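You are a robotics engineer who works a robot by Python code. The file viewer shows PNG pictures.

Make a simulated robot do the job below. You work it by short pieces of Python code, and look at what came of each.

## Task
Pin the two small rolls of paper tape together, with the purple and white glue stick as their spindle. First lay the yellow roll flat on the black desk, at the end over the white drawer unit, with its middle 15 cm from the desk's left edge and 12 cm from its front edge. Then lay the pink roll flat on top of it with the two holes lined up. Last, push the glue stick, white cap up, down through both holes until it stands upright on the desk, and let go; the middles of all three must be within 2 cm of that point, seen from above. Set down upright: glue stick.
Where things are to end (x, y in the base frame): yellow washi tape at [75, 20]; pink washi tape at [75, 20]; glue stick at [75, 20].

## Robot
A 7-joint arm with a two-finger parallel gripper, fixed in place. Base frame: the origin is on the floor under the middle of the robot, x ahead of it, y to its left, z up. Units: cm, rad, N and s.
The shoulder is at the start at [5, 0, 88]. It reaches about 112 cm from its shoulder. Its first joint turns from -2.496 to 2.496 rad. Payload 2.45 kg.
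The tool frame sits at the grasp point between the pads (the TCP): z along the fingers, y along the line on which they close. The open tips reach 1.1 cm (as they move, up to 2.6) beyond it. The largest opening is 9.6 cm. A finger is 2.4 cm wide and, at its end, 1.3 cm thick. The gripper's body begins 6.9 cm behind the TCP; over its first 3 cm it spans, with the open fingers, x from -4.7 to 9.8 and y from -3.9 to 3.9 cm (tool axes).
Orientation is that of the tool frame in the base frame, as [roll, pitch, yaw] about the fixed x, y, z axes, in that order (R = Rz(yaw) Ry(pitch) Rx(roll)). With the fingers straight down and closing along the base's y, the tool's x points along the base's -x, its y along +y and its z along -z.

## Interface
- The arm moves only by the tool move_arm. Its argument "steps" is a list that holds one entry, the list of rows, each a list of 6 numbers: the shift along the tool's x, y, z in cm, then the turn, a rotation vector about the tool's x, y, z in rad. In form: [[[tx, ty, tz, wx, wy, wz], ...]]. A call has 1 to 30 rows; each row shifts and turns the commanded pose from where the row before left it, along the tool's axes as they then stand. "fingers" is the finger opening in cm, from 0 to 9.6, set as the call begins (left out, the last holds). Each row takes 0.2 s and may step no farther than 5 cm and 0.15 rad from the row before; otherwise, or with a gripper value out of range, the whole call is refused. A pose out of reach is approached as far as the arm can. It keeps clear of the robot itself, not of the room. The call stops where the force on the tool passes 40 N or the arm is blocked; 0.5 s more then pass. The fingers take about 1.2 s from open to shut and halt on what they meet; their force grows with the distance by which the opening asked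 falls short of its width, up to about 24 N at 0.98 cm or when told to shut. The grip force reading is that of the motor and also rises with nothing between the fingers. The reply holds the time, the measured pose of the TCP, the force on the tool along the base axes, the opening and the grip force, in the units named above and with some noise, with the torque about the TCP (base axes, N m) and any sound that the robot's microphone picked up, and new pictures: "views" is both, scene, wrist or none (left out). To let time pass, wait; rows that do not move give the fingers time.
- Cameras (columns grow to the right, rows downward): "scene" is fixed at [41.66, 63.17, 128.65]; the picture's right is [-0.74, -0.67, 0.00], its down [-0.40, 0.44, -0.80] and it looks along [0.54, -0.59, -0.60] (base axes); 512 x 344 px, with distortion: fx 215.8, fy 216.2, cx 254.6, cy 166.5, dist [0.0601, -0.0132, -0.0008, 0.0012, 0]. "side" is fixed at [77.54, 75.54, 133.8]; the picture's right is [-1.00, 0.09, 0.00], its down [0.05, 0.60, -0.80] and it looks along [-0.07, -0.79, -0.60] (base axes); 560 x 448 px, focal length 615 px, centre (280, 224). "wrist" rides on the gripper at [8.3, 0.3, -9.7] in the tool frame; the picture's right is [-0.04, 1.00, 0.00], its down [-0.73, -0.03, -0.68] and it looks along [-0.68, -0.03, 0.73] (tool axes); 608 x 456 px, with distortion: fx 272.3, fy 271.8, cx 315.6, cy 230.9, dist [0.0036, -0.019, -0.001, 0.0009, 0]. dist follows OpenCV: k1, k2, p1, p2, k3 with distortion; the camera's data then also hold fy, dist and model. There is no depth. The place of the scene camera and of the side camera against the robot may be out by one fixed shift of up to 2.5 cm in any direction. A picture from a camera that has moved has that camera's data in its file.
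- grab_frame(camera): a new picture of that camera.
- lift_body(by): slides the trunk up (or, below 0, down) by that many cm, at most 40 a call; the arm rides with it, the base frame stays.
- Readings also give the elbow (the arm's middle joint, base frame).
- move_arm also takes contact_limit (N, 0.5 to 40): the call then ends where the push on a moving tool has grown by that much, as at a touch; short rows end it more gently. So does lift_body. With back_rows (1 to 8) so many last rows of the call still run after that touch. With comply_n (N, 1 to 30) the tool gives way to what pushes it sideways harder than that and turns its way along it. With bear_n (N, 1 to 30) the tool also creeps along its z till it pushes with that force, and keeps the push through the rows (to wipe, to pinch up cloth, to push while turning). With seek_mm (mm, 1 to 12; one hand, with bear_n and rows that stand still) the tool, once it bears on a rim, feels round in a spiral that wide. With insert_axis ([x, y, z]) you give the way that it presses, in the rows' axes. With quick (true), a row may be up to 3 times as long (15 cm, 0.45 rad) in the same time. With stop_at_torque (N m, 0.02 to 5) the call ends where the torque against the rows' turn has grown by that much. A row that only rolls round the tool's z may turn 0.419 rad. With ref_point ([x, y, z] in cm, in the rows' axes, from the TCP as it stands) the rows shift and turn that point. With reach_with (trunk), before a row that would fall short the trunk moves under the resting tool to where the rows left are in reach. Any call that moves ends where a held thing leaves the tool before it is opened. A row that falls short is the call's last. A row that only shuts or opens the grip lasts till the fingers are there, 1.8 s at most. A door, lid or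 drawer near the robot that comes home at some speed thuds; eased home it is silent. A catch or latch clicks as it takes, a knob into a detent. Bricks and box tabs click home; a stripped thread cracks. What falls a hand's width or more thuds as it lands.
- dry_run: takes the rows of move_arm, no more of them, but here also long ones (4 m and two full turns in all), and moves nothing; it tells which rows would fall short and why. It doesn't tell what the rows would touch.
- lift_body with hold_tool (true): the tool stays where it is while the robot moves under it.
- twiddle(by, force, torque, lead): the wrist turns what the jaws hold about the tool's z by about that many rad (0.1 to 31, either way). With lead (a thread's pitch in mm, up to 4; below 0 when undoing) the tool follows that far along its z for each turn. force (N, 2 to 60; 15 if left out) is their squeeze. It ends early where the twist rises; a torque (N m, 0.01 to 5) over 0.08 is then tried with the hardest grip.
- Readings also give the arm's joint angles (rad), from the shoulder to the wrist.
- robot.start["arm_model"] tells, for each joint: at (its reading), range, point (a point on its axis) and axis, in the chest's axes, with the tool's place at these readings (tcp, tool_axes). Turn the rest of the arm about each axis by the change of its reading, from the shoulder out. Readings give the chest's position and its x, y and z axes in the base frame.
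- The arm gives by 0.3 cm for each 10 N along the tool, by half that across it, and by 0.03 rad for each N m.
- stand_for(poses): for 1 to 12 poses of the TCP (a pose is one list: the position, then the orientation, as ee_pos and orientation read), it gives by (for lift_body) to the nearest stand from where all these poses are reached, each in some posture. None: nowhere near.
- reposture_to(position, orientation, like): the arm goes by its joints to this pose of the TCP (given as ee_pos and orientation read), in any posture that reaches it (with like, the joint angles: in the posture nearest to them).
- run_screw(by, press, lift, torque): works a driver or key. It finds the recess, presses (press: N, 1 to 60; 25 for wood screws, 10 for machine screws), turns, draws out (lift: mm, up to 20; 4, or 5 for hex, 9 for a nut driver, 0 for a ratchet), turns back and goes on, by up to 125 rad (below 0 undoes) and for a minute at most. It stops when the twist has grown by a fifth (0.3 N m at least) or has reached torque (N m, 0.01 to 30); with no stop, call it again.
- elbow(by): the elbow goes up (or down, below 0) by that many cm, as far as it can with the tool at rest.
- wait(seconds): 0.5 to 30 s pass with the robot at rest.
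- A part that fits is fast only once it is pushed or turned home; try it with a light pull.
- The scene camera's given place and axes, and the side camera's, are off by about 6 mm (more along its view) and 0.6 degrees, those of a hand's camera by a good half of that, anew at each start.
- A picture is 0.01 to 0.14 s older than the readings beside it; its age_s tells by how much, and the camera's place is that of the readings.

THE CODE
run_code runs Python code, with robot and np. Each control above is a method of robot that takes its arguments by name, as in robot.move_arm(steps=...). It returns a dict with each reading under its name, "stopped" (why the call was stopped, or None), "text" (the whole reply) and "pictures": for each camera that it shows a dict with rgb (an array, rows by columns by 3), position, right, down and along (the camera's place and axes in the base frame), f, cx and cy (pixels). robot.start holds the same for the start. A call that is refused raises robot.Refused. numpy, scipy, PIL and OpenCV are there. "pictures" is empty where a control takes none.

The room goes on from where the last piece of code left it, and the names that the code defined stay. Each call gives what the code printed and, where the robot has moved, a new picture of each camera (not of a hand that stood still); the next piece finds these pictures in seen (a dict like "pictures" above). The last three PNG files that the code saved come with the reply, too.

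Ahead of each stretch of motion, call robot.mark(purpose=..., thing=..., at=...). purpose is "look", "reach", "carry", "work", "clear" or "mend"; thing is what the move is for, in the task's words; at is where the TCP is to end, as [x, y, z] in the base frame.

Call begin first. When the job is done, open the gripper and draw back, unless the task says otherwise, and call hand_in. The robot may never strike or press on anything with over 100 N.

Request:
begin()

```text
The code runs in /workdir/runs/start0.
t: 0.0
ee_pos: [61.25, 22.87, 95.36]
orientation: [-3.141, -0.001, 3.14]
wrist_force: [-0.4, -0.8, 0.8]
moment: [0.04, 0.0, 0.02]
opening: 9.6
gripper_force: 0.0
joint angles: [-0.443, 0.257, 0.044, 0.255, -0.065, 0.45, 0.398]
elbow: [41.5, 14.67, 129.96]
trunk travel left (down, up): [-54.0, 10.0]
chest position: [-0.04, 0.04, 96.58]
chest axes: [[1.0, -0.0002, 0.0], [0.0002, 1.0, -0.0002], [0.0, 0.0002, 1.0]]
at 0 s; pictures: scene, wrist, side
```

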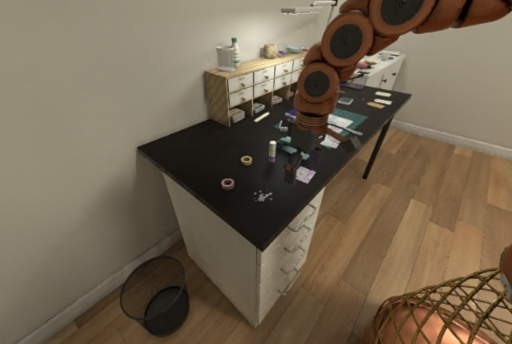

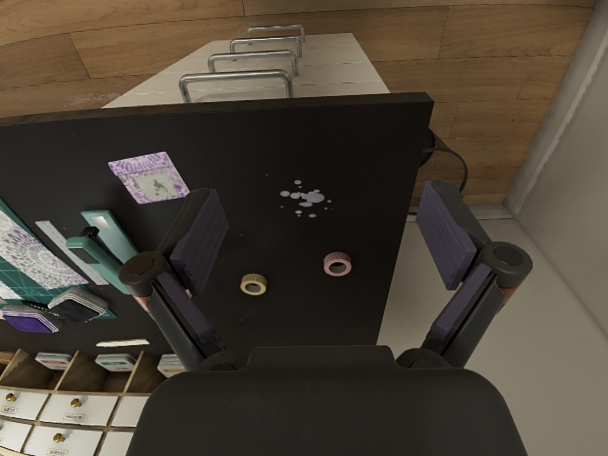

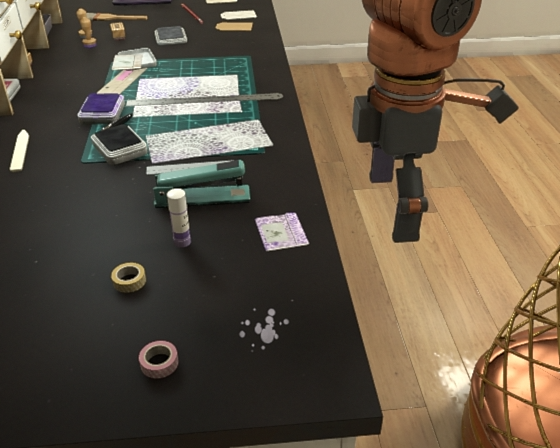

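```python
import cv2, json
from PIL import Image
s=robot.start
print({k:v for k,v in s.items() if k not in('pictures','text')})
for k,p in s['pictures'].items():
    print(k,{a:(b if a!='rgb' else b.shape) for a,b in p.items()})
P0=s['pictures']
def crop(p,x0,y0,x1,y1,sc,name):
    im=p['rgb'] if isinstance(p,dict) else p
    c=cv2.resize(np.asarray(im)[y0:y1,x0:x1],None,fx=sc,fy=sc,interpolation=cv2.INTER_CUBIC)
    Image.fromarray(c).save(name)
crop(P0['side'],90,170,230,390,5,'a.png')
crop(P0['wrist'],220,230,380,320,6,'b.png')
crop(P0['scene'],200,125,330,215,7,'c.png')
```

```text
{'stopped': None, 't': 0.0, 'ee_pos': [61.25, 22.87, 95.36], 'orientation': [-3.141, -0.001, 3.14], 'wrist_force': [-0.4, -0.8, 0.8], 'moment': [0.04, 0.0, 0.02], 'opening': 9.6, 'gripper_force': 0.0, 'joint angles': [-0.443, 0.257, 0.044, 0.255, -0.065, 0.45, 0.398], 'elbow': [41.5, 14.67, 129.96], 'trunk travel left (down, up)': [-54.0, 10.0], 'chest position': [-0.04, 0.04, 96.58], 'chest axes': [[1.0, -0.0002, 0.0], [0.0002, 1.0, -0.0002], [0.0, 0.0002, 1.0]], 'arm_model': {'at': [-0.44314, 0.25691, 0.04363, 0.25517, -0.06405, 0.4496, 0.39724], 'range': [[-2.46091, 2.46091], [-0.41888, 0.64577], [-0.62832, 0.62832], [-0.29671, 0.64577], [-2.86234, 2.86234], [-0.68068, 0.68068], [-3.00197, 3.00197]], 'point': [[5.0, -0.02, -8.49], [9.69, 2.21, 12.82], [18.59, 6.09, 22.81], [41.56, 14.6, 33.59], [47.83, 17.23, 32.06], [61.22, 22.83, 20.08], [61.21, 22.83, 14.08]], 'axis': [[0.0, 0.0002, -1.0], [-1.2864, 2.7102, 0.0005], [1.2962, 0.6155, -1.3933], [-1.4894, 3.7039, 0.2505], [0.8998, 0.3767, -0.2202], [-1.1585, 2.7673, 0.0004], [-0.0003, 0.0, -1.0]], 'slides': [False, False, False, False, False, False, False], 'tcp': [61.21, 22.83, -1.08], 'tool_axes': [[-1.0, 0.0007, 0.0003], [0.0007, 1.0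, 0.0], [-0.0003, 0.0, -1.0]]}}
scene {'position': array([ 41.66,  63.17, 128.65]), 'right': array([-0.7415, -0.671 ,  0.    ]), 'down': array([-0.4014,  0.4436, -0.8013]), 'along': array([ 0.5377, -0.5942, -0.5982]), 'f': 215.8, 'cx': 254.6, 'cy': 166.5, 'fy': 216.2, 'dist': array([ 0.0601, -0.0132, -0.0008,  0.0012,  0.    ]), 'model': 'radial', 'age_s': 0.124, 'rgb': (344, 512, 3)}
wrist {'position': array([ 52.96,  23.13, 105.05]), 'right': array([ 4.280e-02,  9.991e-01, -3.000e-04]), 'down': array([ 0.7346, -0.0312,  0.6778]), 'along': array([ 0.6772, -0.0293, -0.7353]), 'f': 272.3, 'cx': 315.6, 'cy': 230.9, 'fy': 271.8, 'dist': array([ 0.0036, -0.019 , -0.001 ,  0.0009,  0.    ]), 'model': 'radial', 'age_s': 0.126, 'rgb': (456, 608, 3)}
side {'position': array([ 77.54,  75.54, 133.8 ]), 'right': array([-0.9959,  0.0902,  0.    ]), 'down': array([ 0.0544,  0.601 , -0.7974]), 'along': array([-0.0719, -0.7941, -0.6035]), 'f': 615.4, 'cx': 280.0, 'cy': 224.0, 'age_s': 0.107, 'rgb': (448, 560, 3)}
at 0 s; pictures: a.png, b.png, c.png
```

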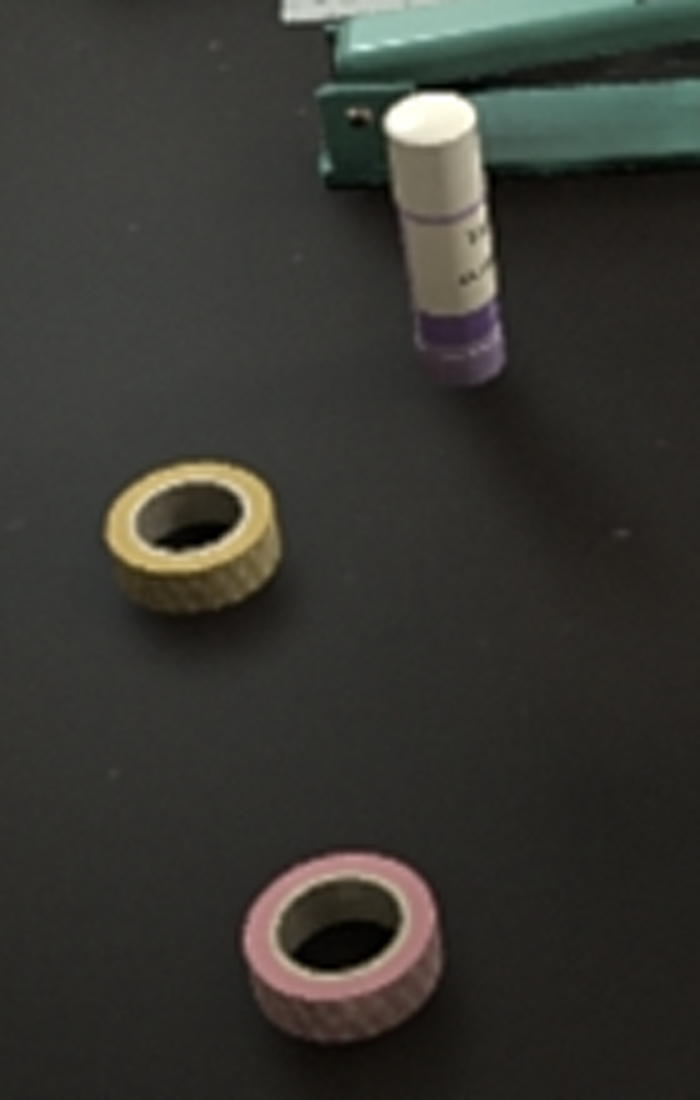

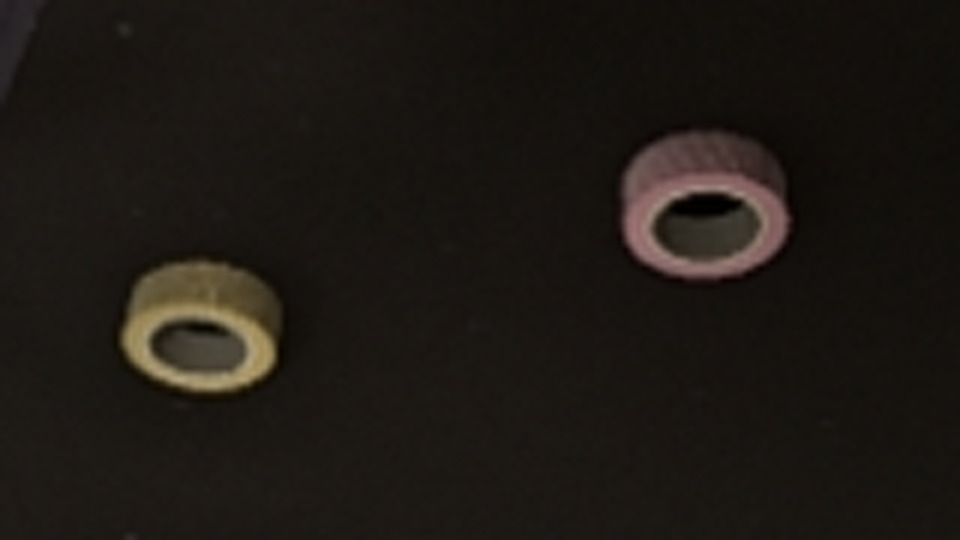

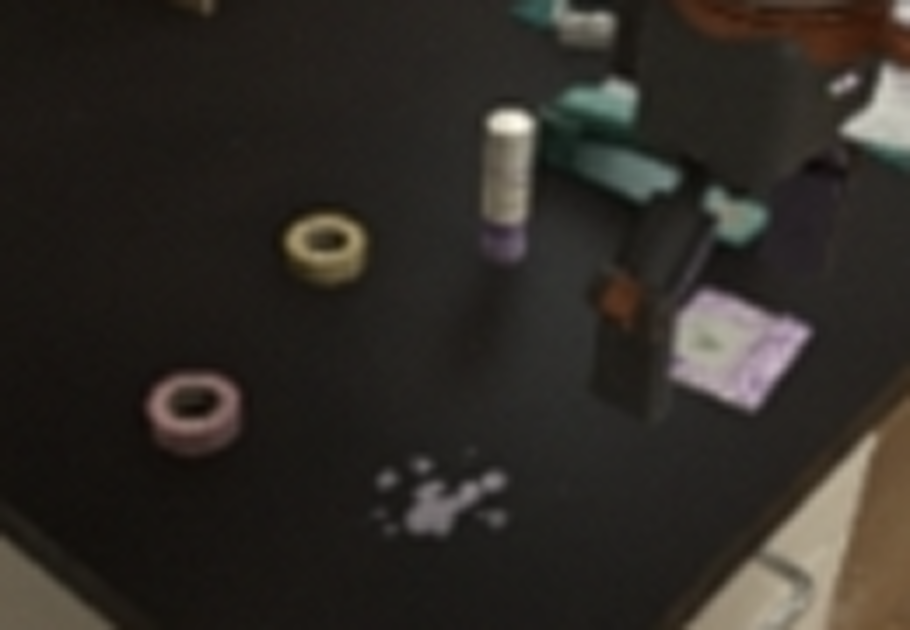

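```python
from scipy.spatial.transform import Rotation as Rot
from scipy.optimize import least_squares
def K(p): return np.array([[p['f'],0,p['cx']],[0,p.get('fy',p['f']),p['cy']],[0,0,1.]])
def Rc(p): return np.array([p['right'],p['down'],p['along']])
def ray(p,u,v):
    d=p.get('dist',np.zeros(5))
    n=cv2.undistortPoints(np.array([[[u,v]]],float),K(p),np.array(d,float))[0,0]
    r=Rc(p).T@np.array([n[0],n[1],1]); return r/np.linalg.norm(r)
def proj(p,X):
    X=np.atleast_2d(np.array(X,float)); c=(X-p['position'])@Rc(p).T
    return cv2.projectPoints(c,np.zeros(3),np.zeros(3),K(p),np.array(p.get('dist',np.zeros(5)),float))[0][:,0]
def onz(p,u,v,z):
    r=ray(p,u,v); return p['position']+r*(z-p['position'][2])/r[2]
def tri(obs):
    A=np.zeros((3,3));b=np.zeros(3)
    for p,u,v in obs:
        r=ray(p,u,v);M=np.eye(3)-np.outer(r,r);A+=M;b+=M@p['position']
    X=np.linalg.solve(A,b)
    return X.round(2),[np.round(proj(p,X)[0]-[u,v],1) for p,u,v in obs]
sd,wr,sc=P0['side'],P0['wrist'],P0['scene']
def c2(x,y,x0,y0,s): return (x0+(x+.5)/s-.5,y0+(y+.5)/s-.5)
pts={'yellow':[(sd,*c2(190,516,90,170,5)),(wr,*c2(200,348,220,230,6)),(sc,*c2(325,239,200,125,7))],
'pink':[(sd,*c2(341,925,90,170,5)),(wr,*c2(706,225,220,230,6)),(sc,*c2(194,402,200,125,7))],
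'splat':[(sd,268,334),(wr,314.5,197),(sc,*c2(428,514,200,125,7))],
'corner':[(sd,381.5,417),(wr,433.5,101),(sc,262,249)]}
for k,o in pts.items():
    print(k,tri(o),'\n  sd+wr',tri(o[:2]),'\n  wr+sc',tri(o[1:]),'\n  sd+sc',tri([o[0],o[2]]))
print('glue top',tri([(sd,*c2(430,118,90,170,5)),(sc,*c2(510,122,200,125,7))]))
print('glue bot',tri([(sd,*c2(465,362,90,170,5)),(sc,*c2(503,252,200,125,7))]))
crop(P0['side'],330,80,530,260,5,'a.png')
crop(P0['wrist'],0,0,608,456,2,'b.png')
crop(P0['side'],0,0,560,448,2,'c.png')
```

```text
yellow (array([93.07, 10.44, 77.03]), [array([-2.4,  1.9]), array([0.8, 4.6]), array([2. , 1.4])]) 
  sd+wr (array([92.71, 10.1 , 76.63]), [array([1. , 2.2]), array([-1.2,  1.6])]) 
  wr+sc (array([95.21,  9.33, 75.32]), [array([-1.3,  3.7]), array([0.3, 1.6])]) 
  sd+sc (array([92.23, 12.46, 79.13]), [array([-0. , -0.2]), array([-0.,  0.])])
pink (array([88.01, 25.4 , 76.9 ]), [array([-3.2,  1.9]), array([1.5, 4.2]), array([2.4, 1.4])]) 
  sd+wr (array([87.59, 25.06, 76.56]), [array([0.9, 1.4]), array([-0.7,  1. ])]) 
  wr+sc (array([89.47, 25.1 , 75.67]), [array([-0.8,  4. ]), array([0.6, 1.7])]) 
  sd+sc (array([87.28, 27.03, 79.03]), [array([-0.,  0.]), array([ 0., -0.])])
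splat (array([74.56, 22.36, 75.86]), [array([-2.5,  1.9]), array([2.4, 4.6]), array([2.7, 0.9])]) 
  sd+wr (array([74.12, 21.99, 75.62]), [array([0.8, 0.8]), array([-0.6,  0.9])]) 
  wr+sc (array([75.59, 21.96, 74.5 ]), [array([-0.2,  4.8]), array([1.1, 1.6])]) 
  sd+sc (array([74.32, 24.02, 77.81]), [array([0.2, 0.9]), array([ 0.1, -0.3])])
corner (array([62.87, 35.46, 74.86]), [array([-2.7,  5.8]), array([3.9, 0.7]), array([ 3. , -1.6])]) 
  sd+wr (array([62.59, 34.94, 75.22]), [array([-0.9, -0.3]), array([ 0.6, -0.9])]) 
  wr+sc (array([63.52, 35.67, 73.38]), [array([-0.1,  2.3]), array([0.6, 0.6])]) 
  sd+sc (array([62.77, 36.58, 76.52]), [array([2. , 5.4]), array([ 0.8, -2.2])])
glue top (array([85.54,  4.34, 85.99]), [array([-0. ,  0.1]), array([ 0., -0.])])
glue bot (array([85.38,  4.48, 77.39]), [array([0.1, 0.5]), array([ 0.1, -0.2])])
at 0 s; pictures: a.png, b.png, c.png
```

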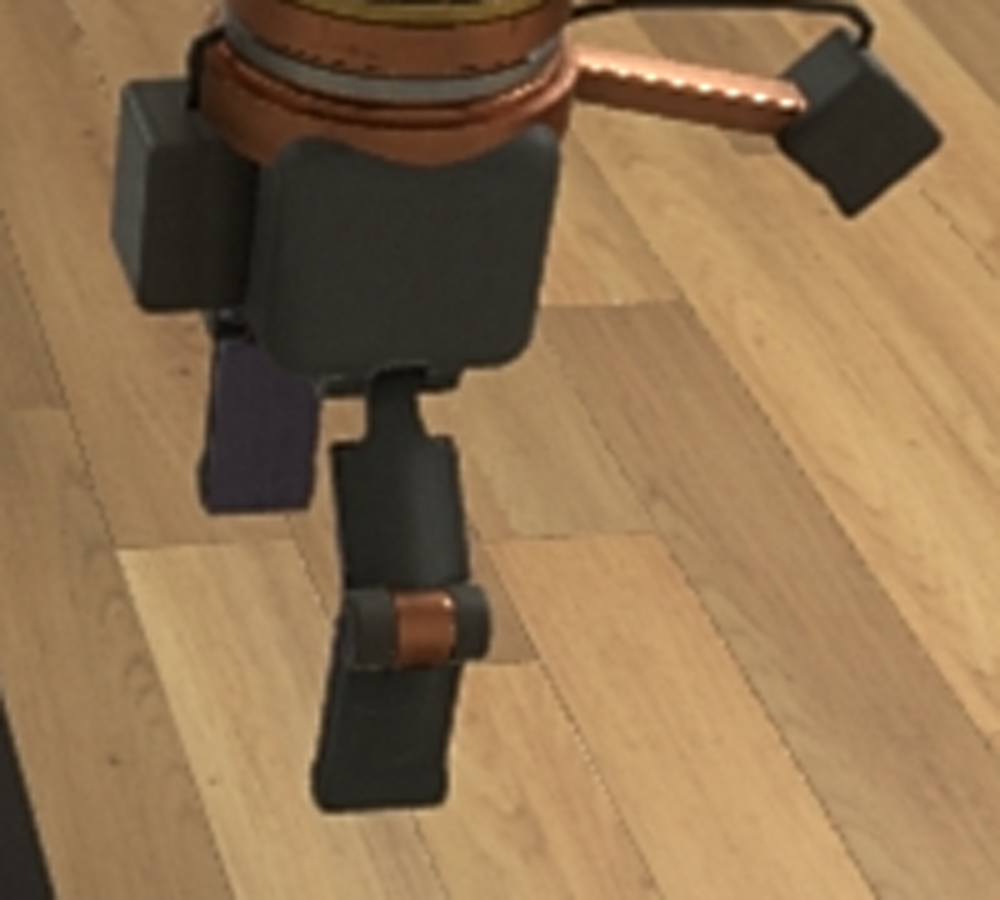

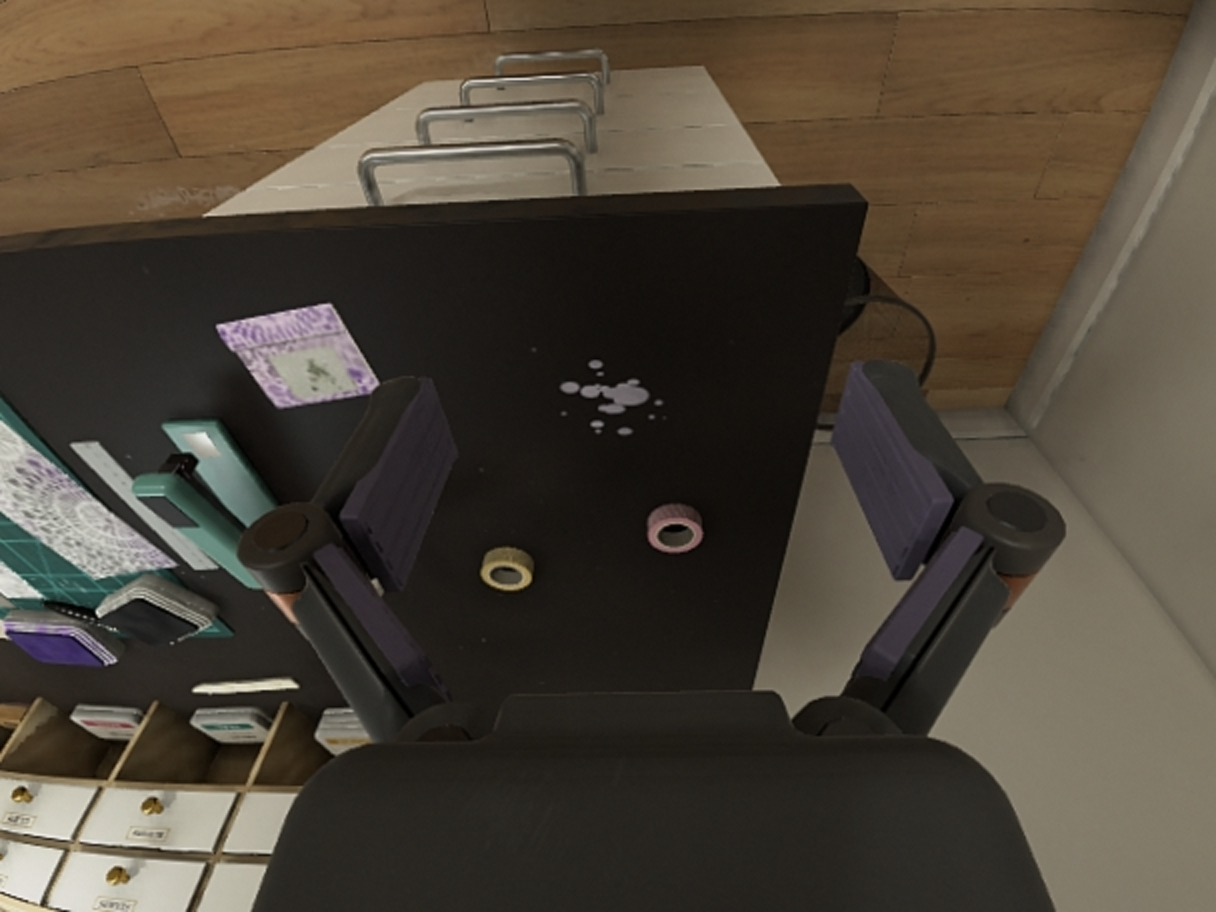

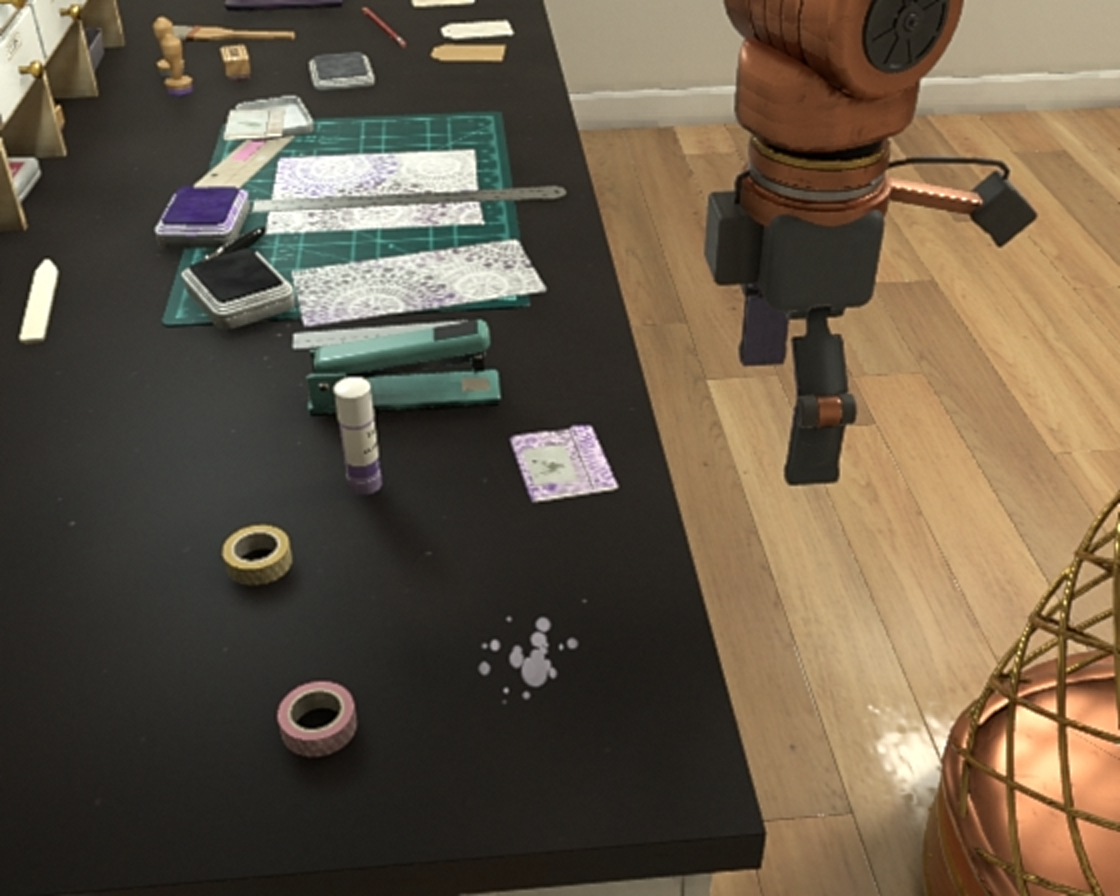

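```python
RD=np.diag([-1.,1,-1])
def Rof(r): return Rot.from_euler('xyz',r['orientation']).as_matrix()
def Ryaw(a): return Rot.from_euler('z',a).as_matrix()@RD
last=robot.start
def rows_for(pts,R1=None,step=3.5,frm=None,round_=3.0,ease=True):
    frm=frm or last
    p0=np.array(frm['ee_pos'],float);R0=Rof(frm)
    R1=R0 if R1 is None else R1
    W=[p0]+[np.array(p,float) for p in pts]
    D=[W[0]]
    for i in range(1,len(W)-1):
        a,b,c=W[i-1],W[i],W[i+1]
        ra=min(round_,np.linalg.norm(a-b)/2);rc=min(round_,np.linalg.norm(c-b)/2)
        A=b+(a-b)/np.linalg.norm(a-b)*ra;C=b+(c-b)/np.linalg.norm(c-b)*rc
        for t in np.linspace(0,1,12): D.append((1-t)**2*A+2*t*(1-t)*b+t*t*C)
    D.append(W[-1]);D=np.array(D)
    s=np.r_[0,np.cumsum(np.linalg.norm(np.diff(D,axis=0),axis=1))]
    rv=Rot.from_matrix(R0.T@R1).as_rotvec()
    k=1.3 if ease else 1
    n=int(max(1,np.ceil(k*s[-1]/step),np.ceil(k*np.linalg.norm(rv)/0.13)))
    u=np.linspace(0,1,n+1)
    if ease: u=0.5*u+0.5*(3*u*u-2*u**3)
    rows=[];pp,Rp=p0,R0
    for t in u[1:]:
        p=np.array([np.interp(t*s[-1],s,D[:,j]) for j in range(3)])
        R=R0@Rot.from_rotvec(rv*t).as_matrix()
        rows.append([float(x) for x in np.r_[Rp.T@(p-pp),Rot.from_matrix(Rp.T@R).as_rotvec()]])
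        pp,Rp=p,R
    return rows
LOG=[]
def show(r): print({k:r.get(k) for k in('t','ee_pos','orientation','wrist_force','moment','opening','gripper_force','stopped','joint angles')})
def go(pts,R1=None,step=3.5,round_=3.0,ease=True,still=0,**kw):
    global last
    rows=rows_for(pts,R1,step,round_=round_,ease=ease)+[[0.]*6]*still
    r=robot.move_arm(steps=[rows],**kw);last=r;LOG.append(r);print(r['text']);return r
for z in (74.5,75,75.5):
    print(z,onz(wr,*c2(200,348,220,230,6),z+1.7).round(2),onz(wr,*c2(706,225,220,230,6),z+1.7).round(2),onz(wr,433.5,101,z).round(2),onz(sd,*c2(465,362,90,170,5),z+.3).round(2))
print(robot.dry_run(steps=[rows_for([[92.7,10.1,88],[92.7,10.1,77.5]],RD,step=4.5)])['text'])
print(robot.dry_run(steps=[rows_for([[92.7,10.1,88],[92.7,10.1,77.5],[92,10,83],[75,20,83],[75,20,77.5],[75,20,85],[87.6,25,85],[87.6,25,77.5],[86,2,94],[86,2,81],[75,20,90]],RD,step=7)])['text'])
print(robot.stand_for(poses=[[*p,-3.1416,0,3.1416] for p in ([92.7,10.1,88],[92.7,10.1,77.5],[75,20,77.5],[87.6,25,77.5],[86,2,94],[75,20,92])])['text'])
```

```text
74.5 [92.84 10.2  76.2 ] [87.77 25.19 76.2 ] [62.91 35.18 74.5 ] [85.76  1.11 74.8 ]
75 [92.15 10.43 76.7 ] [87.17 25.15 76.7 ] [62.75 34.99 75.  ] [85.69  1.74 75.3 ]
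75.5 [91.46 10.65 77.2 ] [86.57 25.11 77.2 ] [62.58 34.79 75.5 ] [85.62  2.37 75.8 ]
would fall short: row 6, 7, 8, 9, 10 (row 6: joint 6 at its end (1 is at the shoulder); short by 3.7 cm and 0.0 rad; no clear posture reaches the last pose from here; with reach_with the robot looks for a place from which the rows are in reach)
would fall short: row 5, 6, 7, 8, 9, 10, 11, 12, 13, 15, 16, 17, 18, 19, 20, 21, 22, 23, 24, 25, 26, 27 (row 5: joint 6 at its end (1 is at the shoulder); short by 2.8 cm and 0.0 rad; another posture of the arm reaches the last pose; with reach_with the robot looks for a place from which the rows are in reach)
by: None
at 0 s; pictures: scene, wrist, side
```

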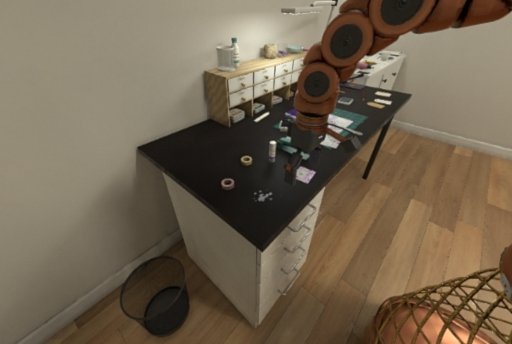

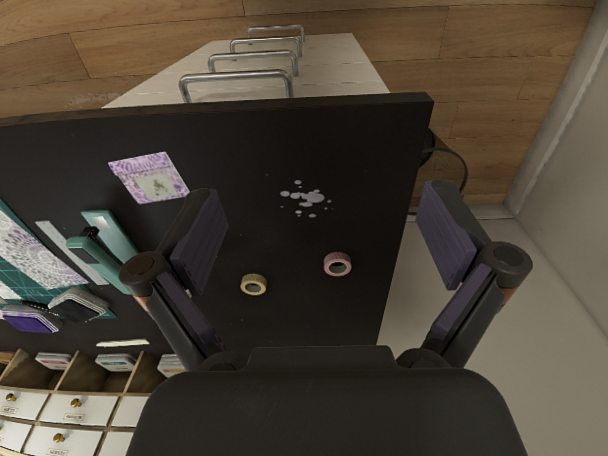

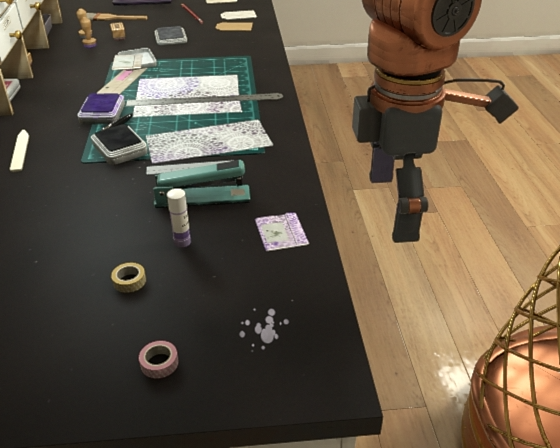

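```python
AM=robot.start['arm_model']
def fk(q,dz=0):
    T=np.eye(4)
    for i in range(7):
        R=Rot.from_rotvec(np.array(AM['axis'][i])*(q[i]-AM['at'][i])).as_matrix();p=np.array(AM['point'][i])
        M=np.eye(4);M[:3,:3]=R;M[:3,3]=p-R@p;T=T@M
    return T[:3,:3]@AM['tcp']+T[:3,3]+[0,0,96.5+dz],T[:3,:3]@np.array(AM['tool_axes']).T
print([round(np.linalg.norm(a),2) for a in AM['axis']])
def Rlean(yaw,lean): return Rot.from_euler('z',yaw).as_matrix()@Rot.from_euler('y',-lean).as_matrix()@RD
def pose(p,R): return [float(x) for x in [*p,*Rot.from_matrix(R).as_euler('xyz')]]
for name,p in (('Y',[92.7,10.1,77.5]),('Yup',[92.7,10.1,84]),('P',[87.6,25,77.5]),('Pup',[87.6,25,84]),('G',[85.7,1.7,82]),('Gup',[85.7,1.7,90]),('T',[75,20,77.5]),('Tup',[75,20,90])):
    out=[]
    for lean in (0,0.05,0.1,0.15,0.2,0.3,0.4):
        r=robot.stand_for(poses=[pose(p,Rlean(np.arctan2(p[1],p[0]-5),lean))]);out.append((lean,r.get('by',r['text'])))
    print(name,out)
```

```text
[np.float64(1.0), np.float64(3.0), np.float64(2.0), np.float64(4.0), np.float64(1.0), np.float64(3.0), np.float64(1.0)]
Y [(0, None), (0.05, None), (0.1, None), (0.15, None), (0.2, None), (0.3, None), (0.4, None)]
Yup [(0, None), (0.05, None), (0.1, None), (0.15, None), (0.2, None), (0.3, None), (0.4, None)]
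P [(0, None), (0.05, None), (0.1, None), (0.15, None), (0.2, None), (0.3, None), (0.4, None)]
Pup [(0, None), (0.05, None), (0.1, None), (0.15, None), (0.2, None), (0.3, None), (0.4, None)]
G [(0, None), (0.05, None), (0.1, None), (0.15, None), (0.2, None), (0.3, 0.0), (0.4, 0.0)]
Gup [(0, None), (0.05, None), (0.1, None), (0.15, None), (0.2, None), (0.3, 0.0), (0.4, 0.0)]
T [(0, 0.0), (0.05, 0.0), (0.1, 0.0), (0.15, 0.0), (0.2, 0.0), (0.3, 0.0), (0.4, 0.0)]
Tup [(0, 0.0), (0.05, 0.0), (0.1, 0.0), (0.15, 0.0), (0.2, 0.0), (0.3, 0.0), (0.4, 0.0)]
at 0 s; pictures: scene, wrist, side
```

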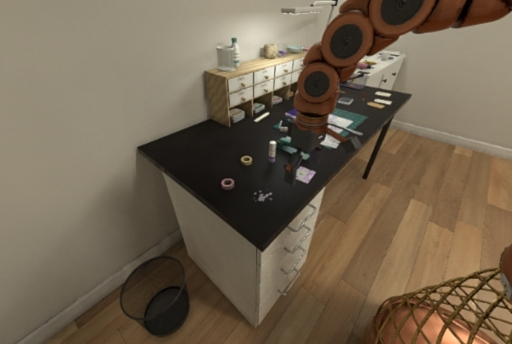

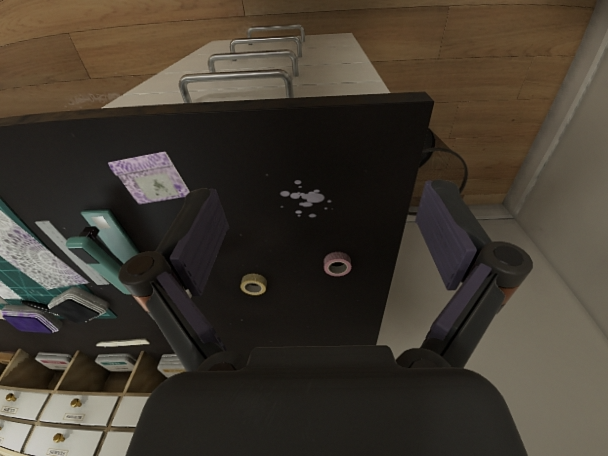

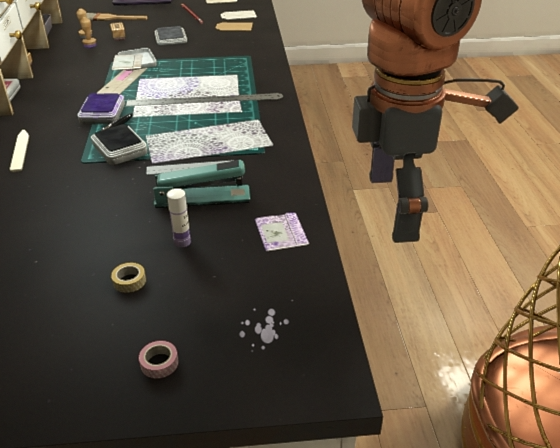

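```python
for name,p in (('Y',[92.7,10.1,77.5]),('Y2',[91.7,10.0,77.5]),('Yup',[91.7,10.1,84]),('P',[87.6,25,77.5]),('P2',[86.6,24.7,77.5]),('Pup',[86.6,25,84]),('G',[85.7,1.7,82]),('Gup',[85.7,1.7,90]),('T',[74,20,77.5]),('Tup',[74,20,90])):
    out=[]
    for lean in (0.25,0.3,0.4,0.45,0.5,0.55,0.6,0.7,0.8,1.0,1.2):
        r=robot.stand_for(poses=[pose(p,Rlean(np.arctan2(p[1],p[0]-5),lean))]);out.append((lean,r.get('by',r['text'])))
    print(name,out)
lo,hi=np.array(AM['range']).T
def ik(p,R,dz=0,q0=None):
    q0=np.array(q0 if q0 is not None else AM['at'])
    def f(q):
        P,RR=fk(q,dz);return np.r_[P-p,30*Rot.from_matrix(RR.T@R).as_rotvec(),0.3*q[2]]
    s=least_squares(f,np.clip(q0,lo+1e-3,hi-1e-3),bounds=(lo,hi));return s.x.round(3),round(float(np.linalg.norm(s.fun[:6])),2)
for dz in (-10,0,5,10):
  for lean in (0.2,0.3,0.4,0.5,0.6):
    p=np.array([91.7,10,77.5]);print(dz,lean,ik(p,Rlean(0.115,lean),dz))
```

```text
Y [(0.25, None), (0.3, None), (0.4, None), (0.45, None), (0.5, None), (0.55, None), (0.6, 0.0), (0.7, 0.0), (0.8, 0.0), (1.0, 0.0), (1.2, 0.0)]
Y2 [(0.25, None), (0.3, None), (0.4, None), (0.45, None), (0.5, None), (0.55, 0.0), (0.6, 0.0), (0.7, 0.0), (0.8, 0.0), (1.0, 0.0), (1.2, 0.0)]
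Yup [(0.25, None), (0.3, None), (0.4, None), (0.45, None), (0.5, None), (0.55, 0.0), (0.6, 0.0), (0.7, 0.0), (0.8, 0.0), (1.0, 0.0), (1.2, 0.0)]
P [(0.25, None), (0.3, None), (0.4, None), (0.45, None), (0.5, 0.0), (0.55, 0.0), (0.6, 0.0), (0.7, 0.0), (0.8, 0.0), (1.0, 0.0), (1.2, 0.0)]
P2 [(0.25, None), (0.3, None), (0.4, None), (0.45, 0.0), (0.5, 0.0), (0.55, 0.0), (0.6, 0.0), (0.7, 0.0), (0.8, 0.0), (1.0, 0.0), (1.2, 0.0)]
Pup [(0.25, None), (0.3, None), (0.4, None), (0.45, 0.0), (0.5, 0.0), (0.55, 0.0), (0.6, 0.0), (0.7, 0.0), (0.8, 0.0), (1.0, 0.0), (1.2, 0.0)]
G [(0.25, 0.0), (0.3, 0.0), (0.4, 0.0), (0.45, 0.0), (0.5, 0.0), (0.55, 0.0), (0.6, 0.0), (0.7, 0.0), (0.8, 0.0), (1.0, 0.0), (1.2, 0.0)]
Gup [(0.25, None), (0.3, 0.0), (0.4, 0.0), (0.45, 0.0), (0.5, 0.0), (0.55, 0.0), (0.6, 0.0), (0.7, 0.0), (0.8, 0.0), (1.0, 0.0), (1.2, 0.0)]
T [(0.25, 0.0), (0.3, 0.0), (0.4, 0.0), (0.45, 0.0), (0.5, 0.0), (0.55, 0.0), (0.6, 0.0), (0.7, 0.0), (0.8, 0.0), (1.0, 0.0), (1.2, 0.0)]
Tup [(0.25, 0.0), (0.3, 0.0), (0.4, 0.0), (0.45, 0.0), (0.5, 0.0), (0.55, 0.0), (0.6, 0.0), (0.7, 0.0), (0.8, 0.0), (1.0, 0.0), (1.2, 0.0)]
-10 0.2 (array([-0.13 ,  0.45 ,  0.008, -0.023, -0.003,  0.498, -0.001]), 10.5)
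-10 0.3 (array([-0.13 ,  0.452,  0.008, -0.023, -0.003,  0.473, -0.001]), 8.89)
-10 0.4 (array([-0.13 ,  0.456,  0.008, -0.023, -0.003,  0.447, -0.001]), 7.34)
-10 0.5 (array([-0.131,  0.46 ,  0.008, -0.023, -0.003,  0.419, -0.001]), 5.84)
-10 0.6 (array([-0.131,  0.465,  0.008, -0.023, -0.003,  0.39 , -0.001]), 4.41)
0 0.2 (array([-0.131,  0.494,  0.008, -0.023, -0.001,  0.452, -0.   ]), 11.33)
0 0.3 (array([-0.131,  0.498,  0.008, -0.023, -0.001,  0.426, -0.   ]), 9.81)
0 0.4 (array([-0.131,  0.502,  0.008, -0.023, -0.001,  0.398, -0.   ]), 8.37)
0 0.5 (array([-0.131,  0.507,  0.008, -0.023, -0.001,  0.37 , -0.   ]), 7.01)
0 0.6 (array([-0.131,  0.512,  0.008, -0.023, -0.001,  0.339, -0.   ]), 5.74)
5 0.2 (array([-0.131,  0.516,  0.008, -0.023, -0.   ,  0.427,  0.   ]), 12.17)
5 0.3 (array([-0.131,  0.52 ,  0.008, -0.023, -0.   ,  0.401,  0.   ]), 10.72)
5 0.4 (array([-0.131,  0.525,  0.008, -0.023,  0.   ,  0.373,  0.   ]), 9.35)
5 0.5 (array([-0.131,  0.53 ,  0.008, -0.023,  0.   ,  0.344,  0.   ]), 8.07)
5 0.6 (array([-0.131,  0.536,  0.008, -0.023,  0.   ,  0.313,  0.   ]), 6.9)
10 0.2 (array([-0.131,  0.538,  0.008, -0.023,  0.001,  0.403,  0.   ]), 13.31)
10 0.3 (array([-0.131,  0.542,  0.008, -0.023,  0.001,  0.376,  0.   ]), 11.93)
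10 0.4 (array([-0.131,  0.547,  0.008, -0.023,  0.001,  0.348,  0.   ]), 10.64)
10 0.5 (array([-0.131,  0.552,  0.008, -0.023,  0.001,  0.319,  0.   ]), 9.45)
10 0.6 (array([-0.131,  0.558,  0.008, -0.023,  0.001,  0.288,  0.001]), 8.39)
at 0 s; pictures: scene, wrist, side
```

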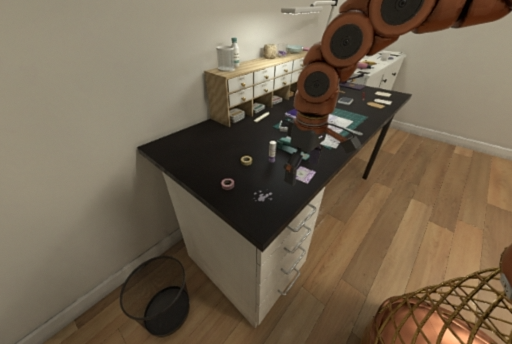

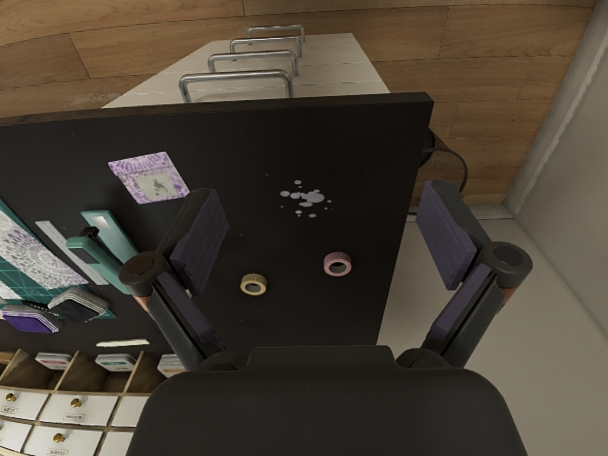

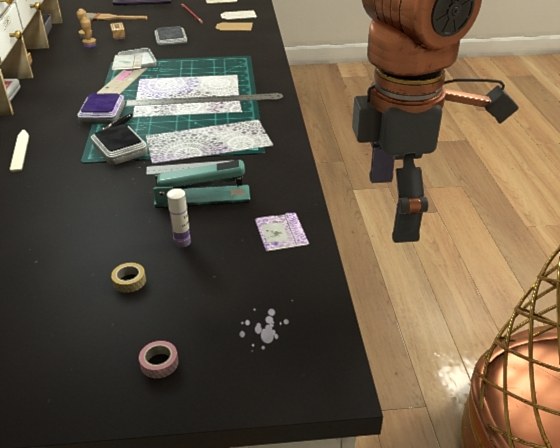

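```python
def az(p): return float(np.arctan2(p[1],p[0]-5))
for lean in (0.58,0.62,0.66):
    RY=Rlean(0.115,lean)
    a=rows_for([[89.5,10,86]],RY,step=4)
    f={'ee_pos':[89.5,10,86],'orientation':Rot.from_matrix(RY).as_euler('xyz')}
    b=rows_for([[92.2,10.1,81],[92.2,10.1,77.5],[91.5,10.1,82],[74.5,19.9,82],[74.5,19.9,77.8]],RY,step=4,frm=f,round_=0.1)
    print(lean,len(a),len(b),robot.dry_run(steps=[a+b])['text'])
```

```text
0.58 11 13 every row is in reach
0.62 11 13 every row is in reach
0.66 11 13 every row is in reach
at 0 s; pictures: scene, wrist, side
```

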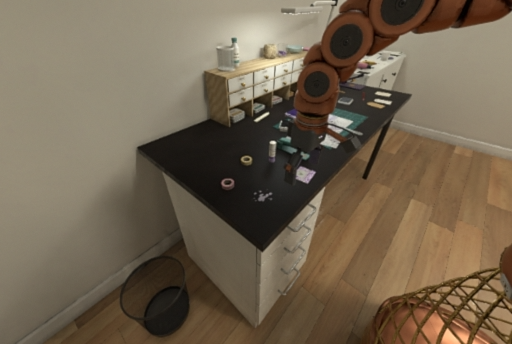

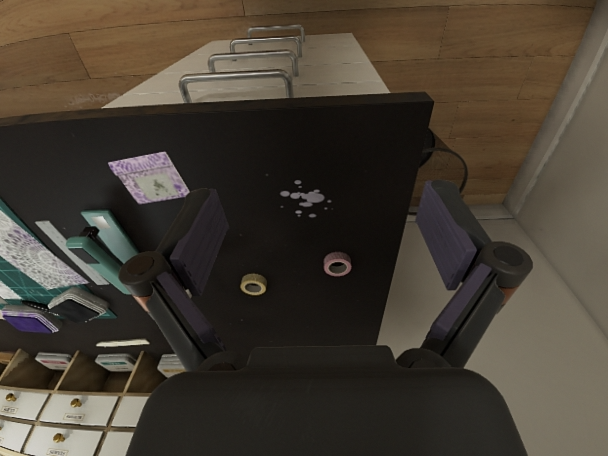

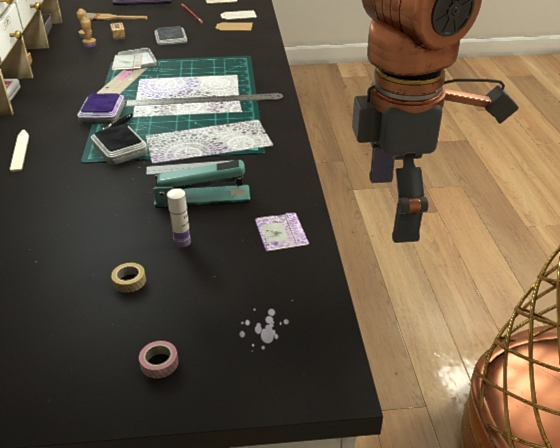

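```python
def avg(cam,n=6):
    ps=[robot.grab_frame(camera=cam)['pictures'][cam] for _ in range(n)]
    p=dict(ps[-1]);p['rgb']=np.mean([np.asarray(q['rgb'],float) for q in ps],0).round().astype(np.uint8)
    for k in('position','right','down','along'): p[k]=np.mean([q[k] for q in ps],0)
    return p
W0,S0,C0=avg('wrist'),avg('side'),avg('scene')
RY=Rlean(0.115,0.6)
robot.mark(purpose='reach',thing='yellow roll',at=[90.3,10.2,84.5])
r=go([[84,12.5,89],[90.3,10.2,84.5]],RY,step=4,round_=5,fingers=7.0)
W1,S1=avg('wrist'),avg('side');r1=r
crop(W1,0,0,608,456,2,'a.png');crop(S1,60,120,300,320,4,'b.png')
```

```text
t: 2.8
ee_pos: [90.05, 10.11, 84.45]
orientation: [3.14, 0.594, -3.026]
wrist_force: [-0.1, 0.3, 0.0]
moment: [-0.02, 0.01, 0.02]
opening: 7.0
gripper_force: 0.1
joint angles: [-0.269, 0.447, 0.106, 0.106, -0.014, 0.26, -0.061]
elbow: [53.78, 6.74, 112.24]
joints allow a turn about the tool's z of: [3.142, -3.142]
trunk travel left (down, up): [-54.0, 10.0]
chest position: [-0.03, 0.03, 96.58]
chest axes: [[1.0, 0.0, -0.0001], [0.0, 1.0, -0.0001], [0.0001, 0.0001, 1.0]]
at 3 s; pictures: scene, wrist, side, a.png, b.png
```

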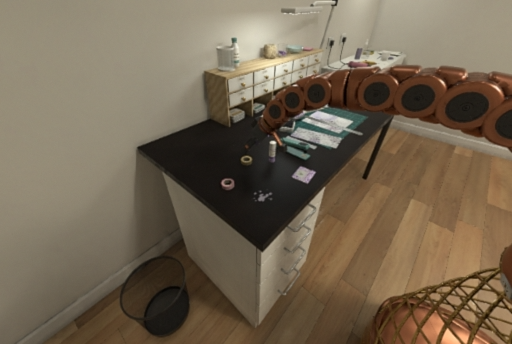

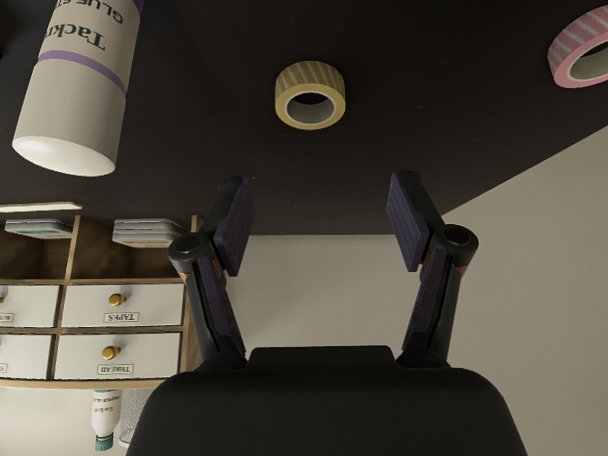

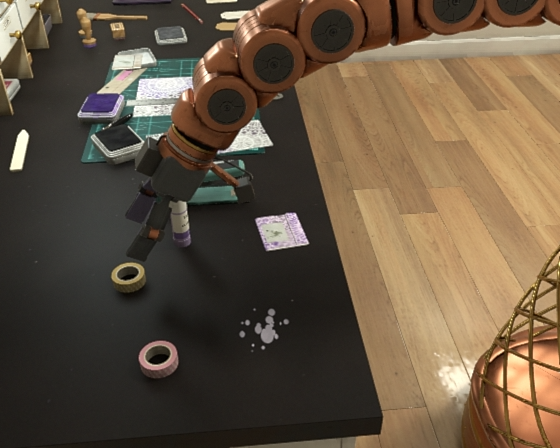

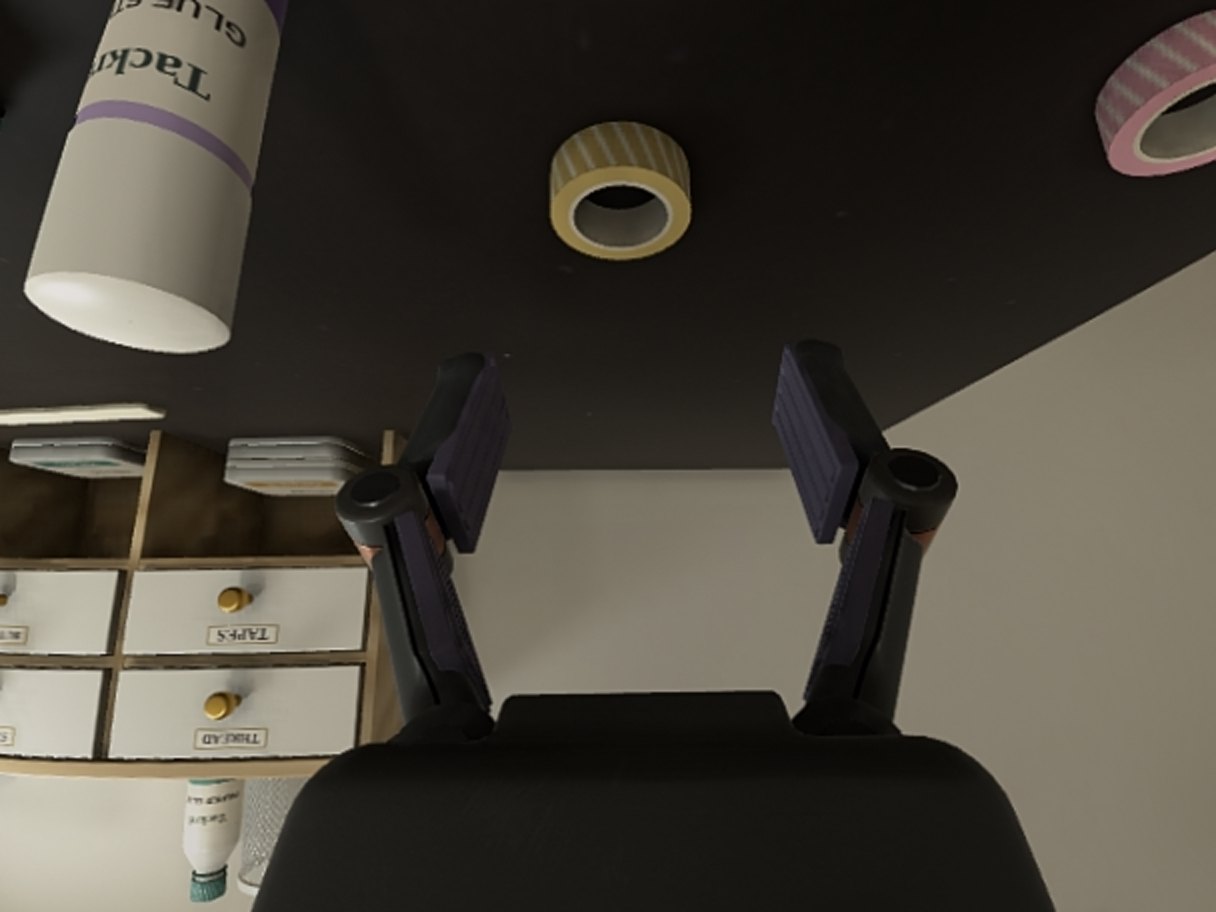

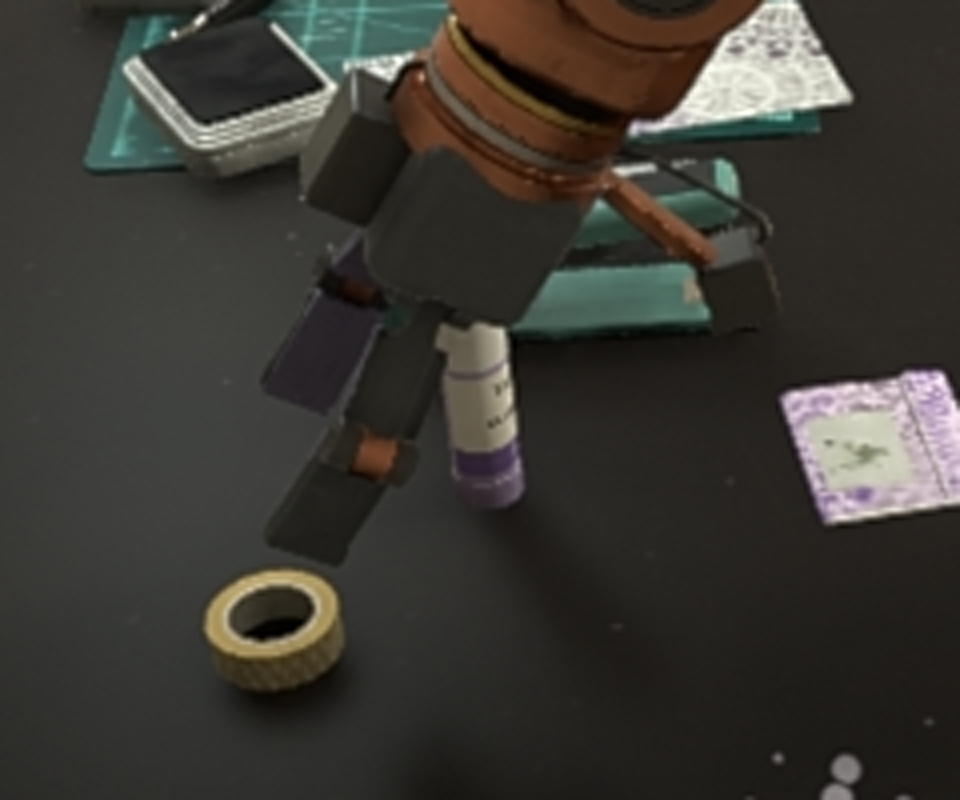

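```python
def cropg(p,x0,y0,x1,y1,sc,name,g=0.6,pts=None,pts2=None):
    im=(255*(np.asarray(p['rgb'])/255.)**g).astype(np.uint8)
    c=cv2.resize(im[y0:y1,x0:x1],None,fx=sc,fy=sc,interpolation=cv2.INTER_CUBIC)
    for PP,col in((pts,(255,0,0)),(pts2,(0,255,0))):
        if PP is not None:
            for u,v in PP: cv2.circle(c,(int(round((u-x0+.5)*sc-.5)),int(round((v-y0+.5)*sc-.5))),1,col,-1)
    Image.fromarray(c).save(name)
cropg(W1,200,155,460,290,5,'a.png',0.5)
cropg(W0,160,165,490,310,4,'b.png',0.5)
cropg(W1,260,50,360,140,10,'c.png')
```

```text
at 3 s; pictures: a.png, b.png, c.png
```

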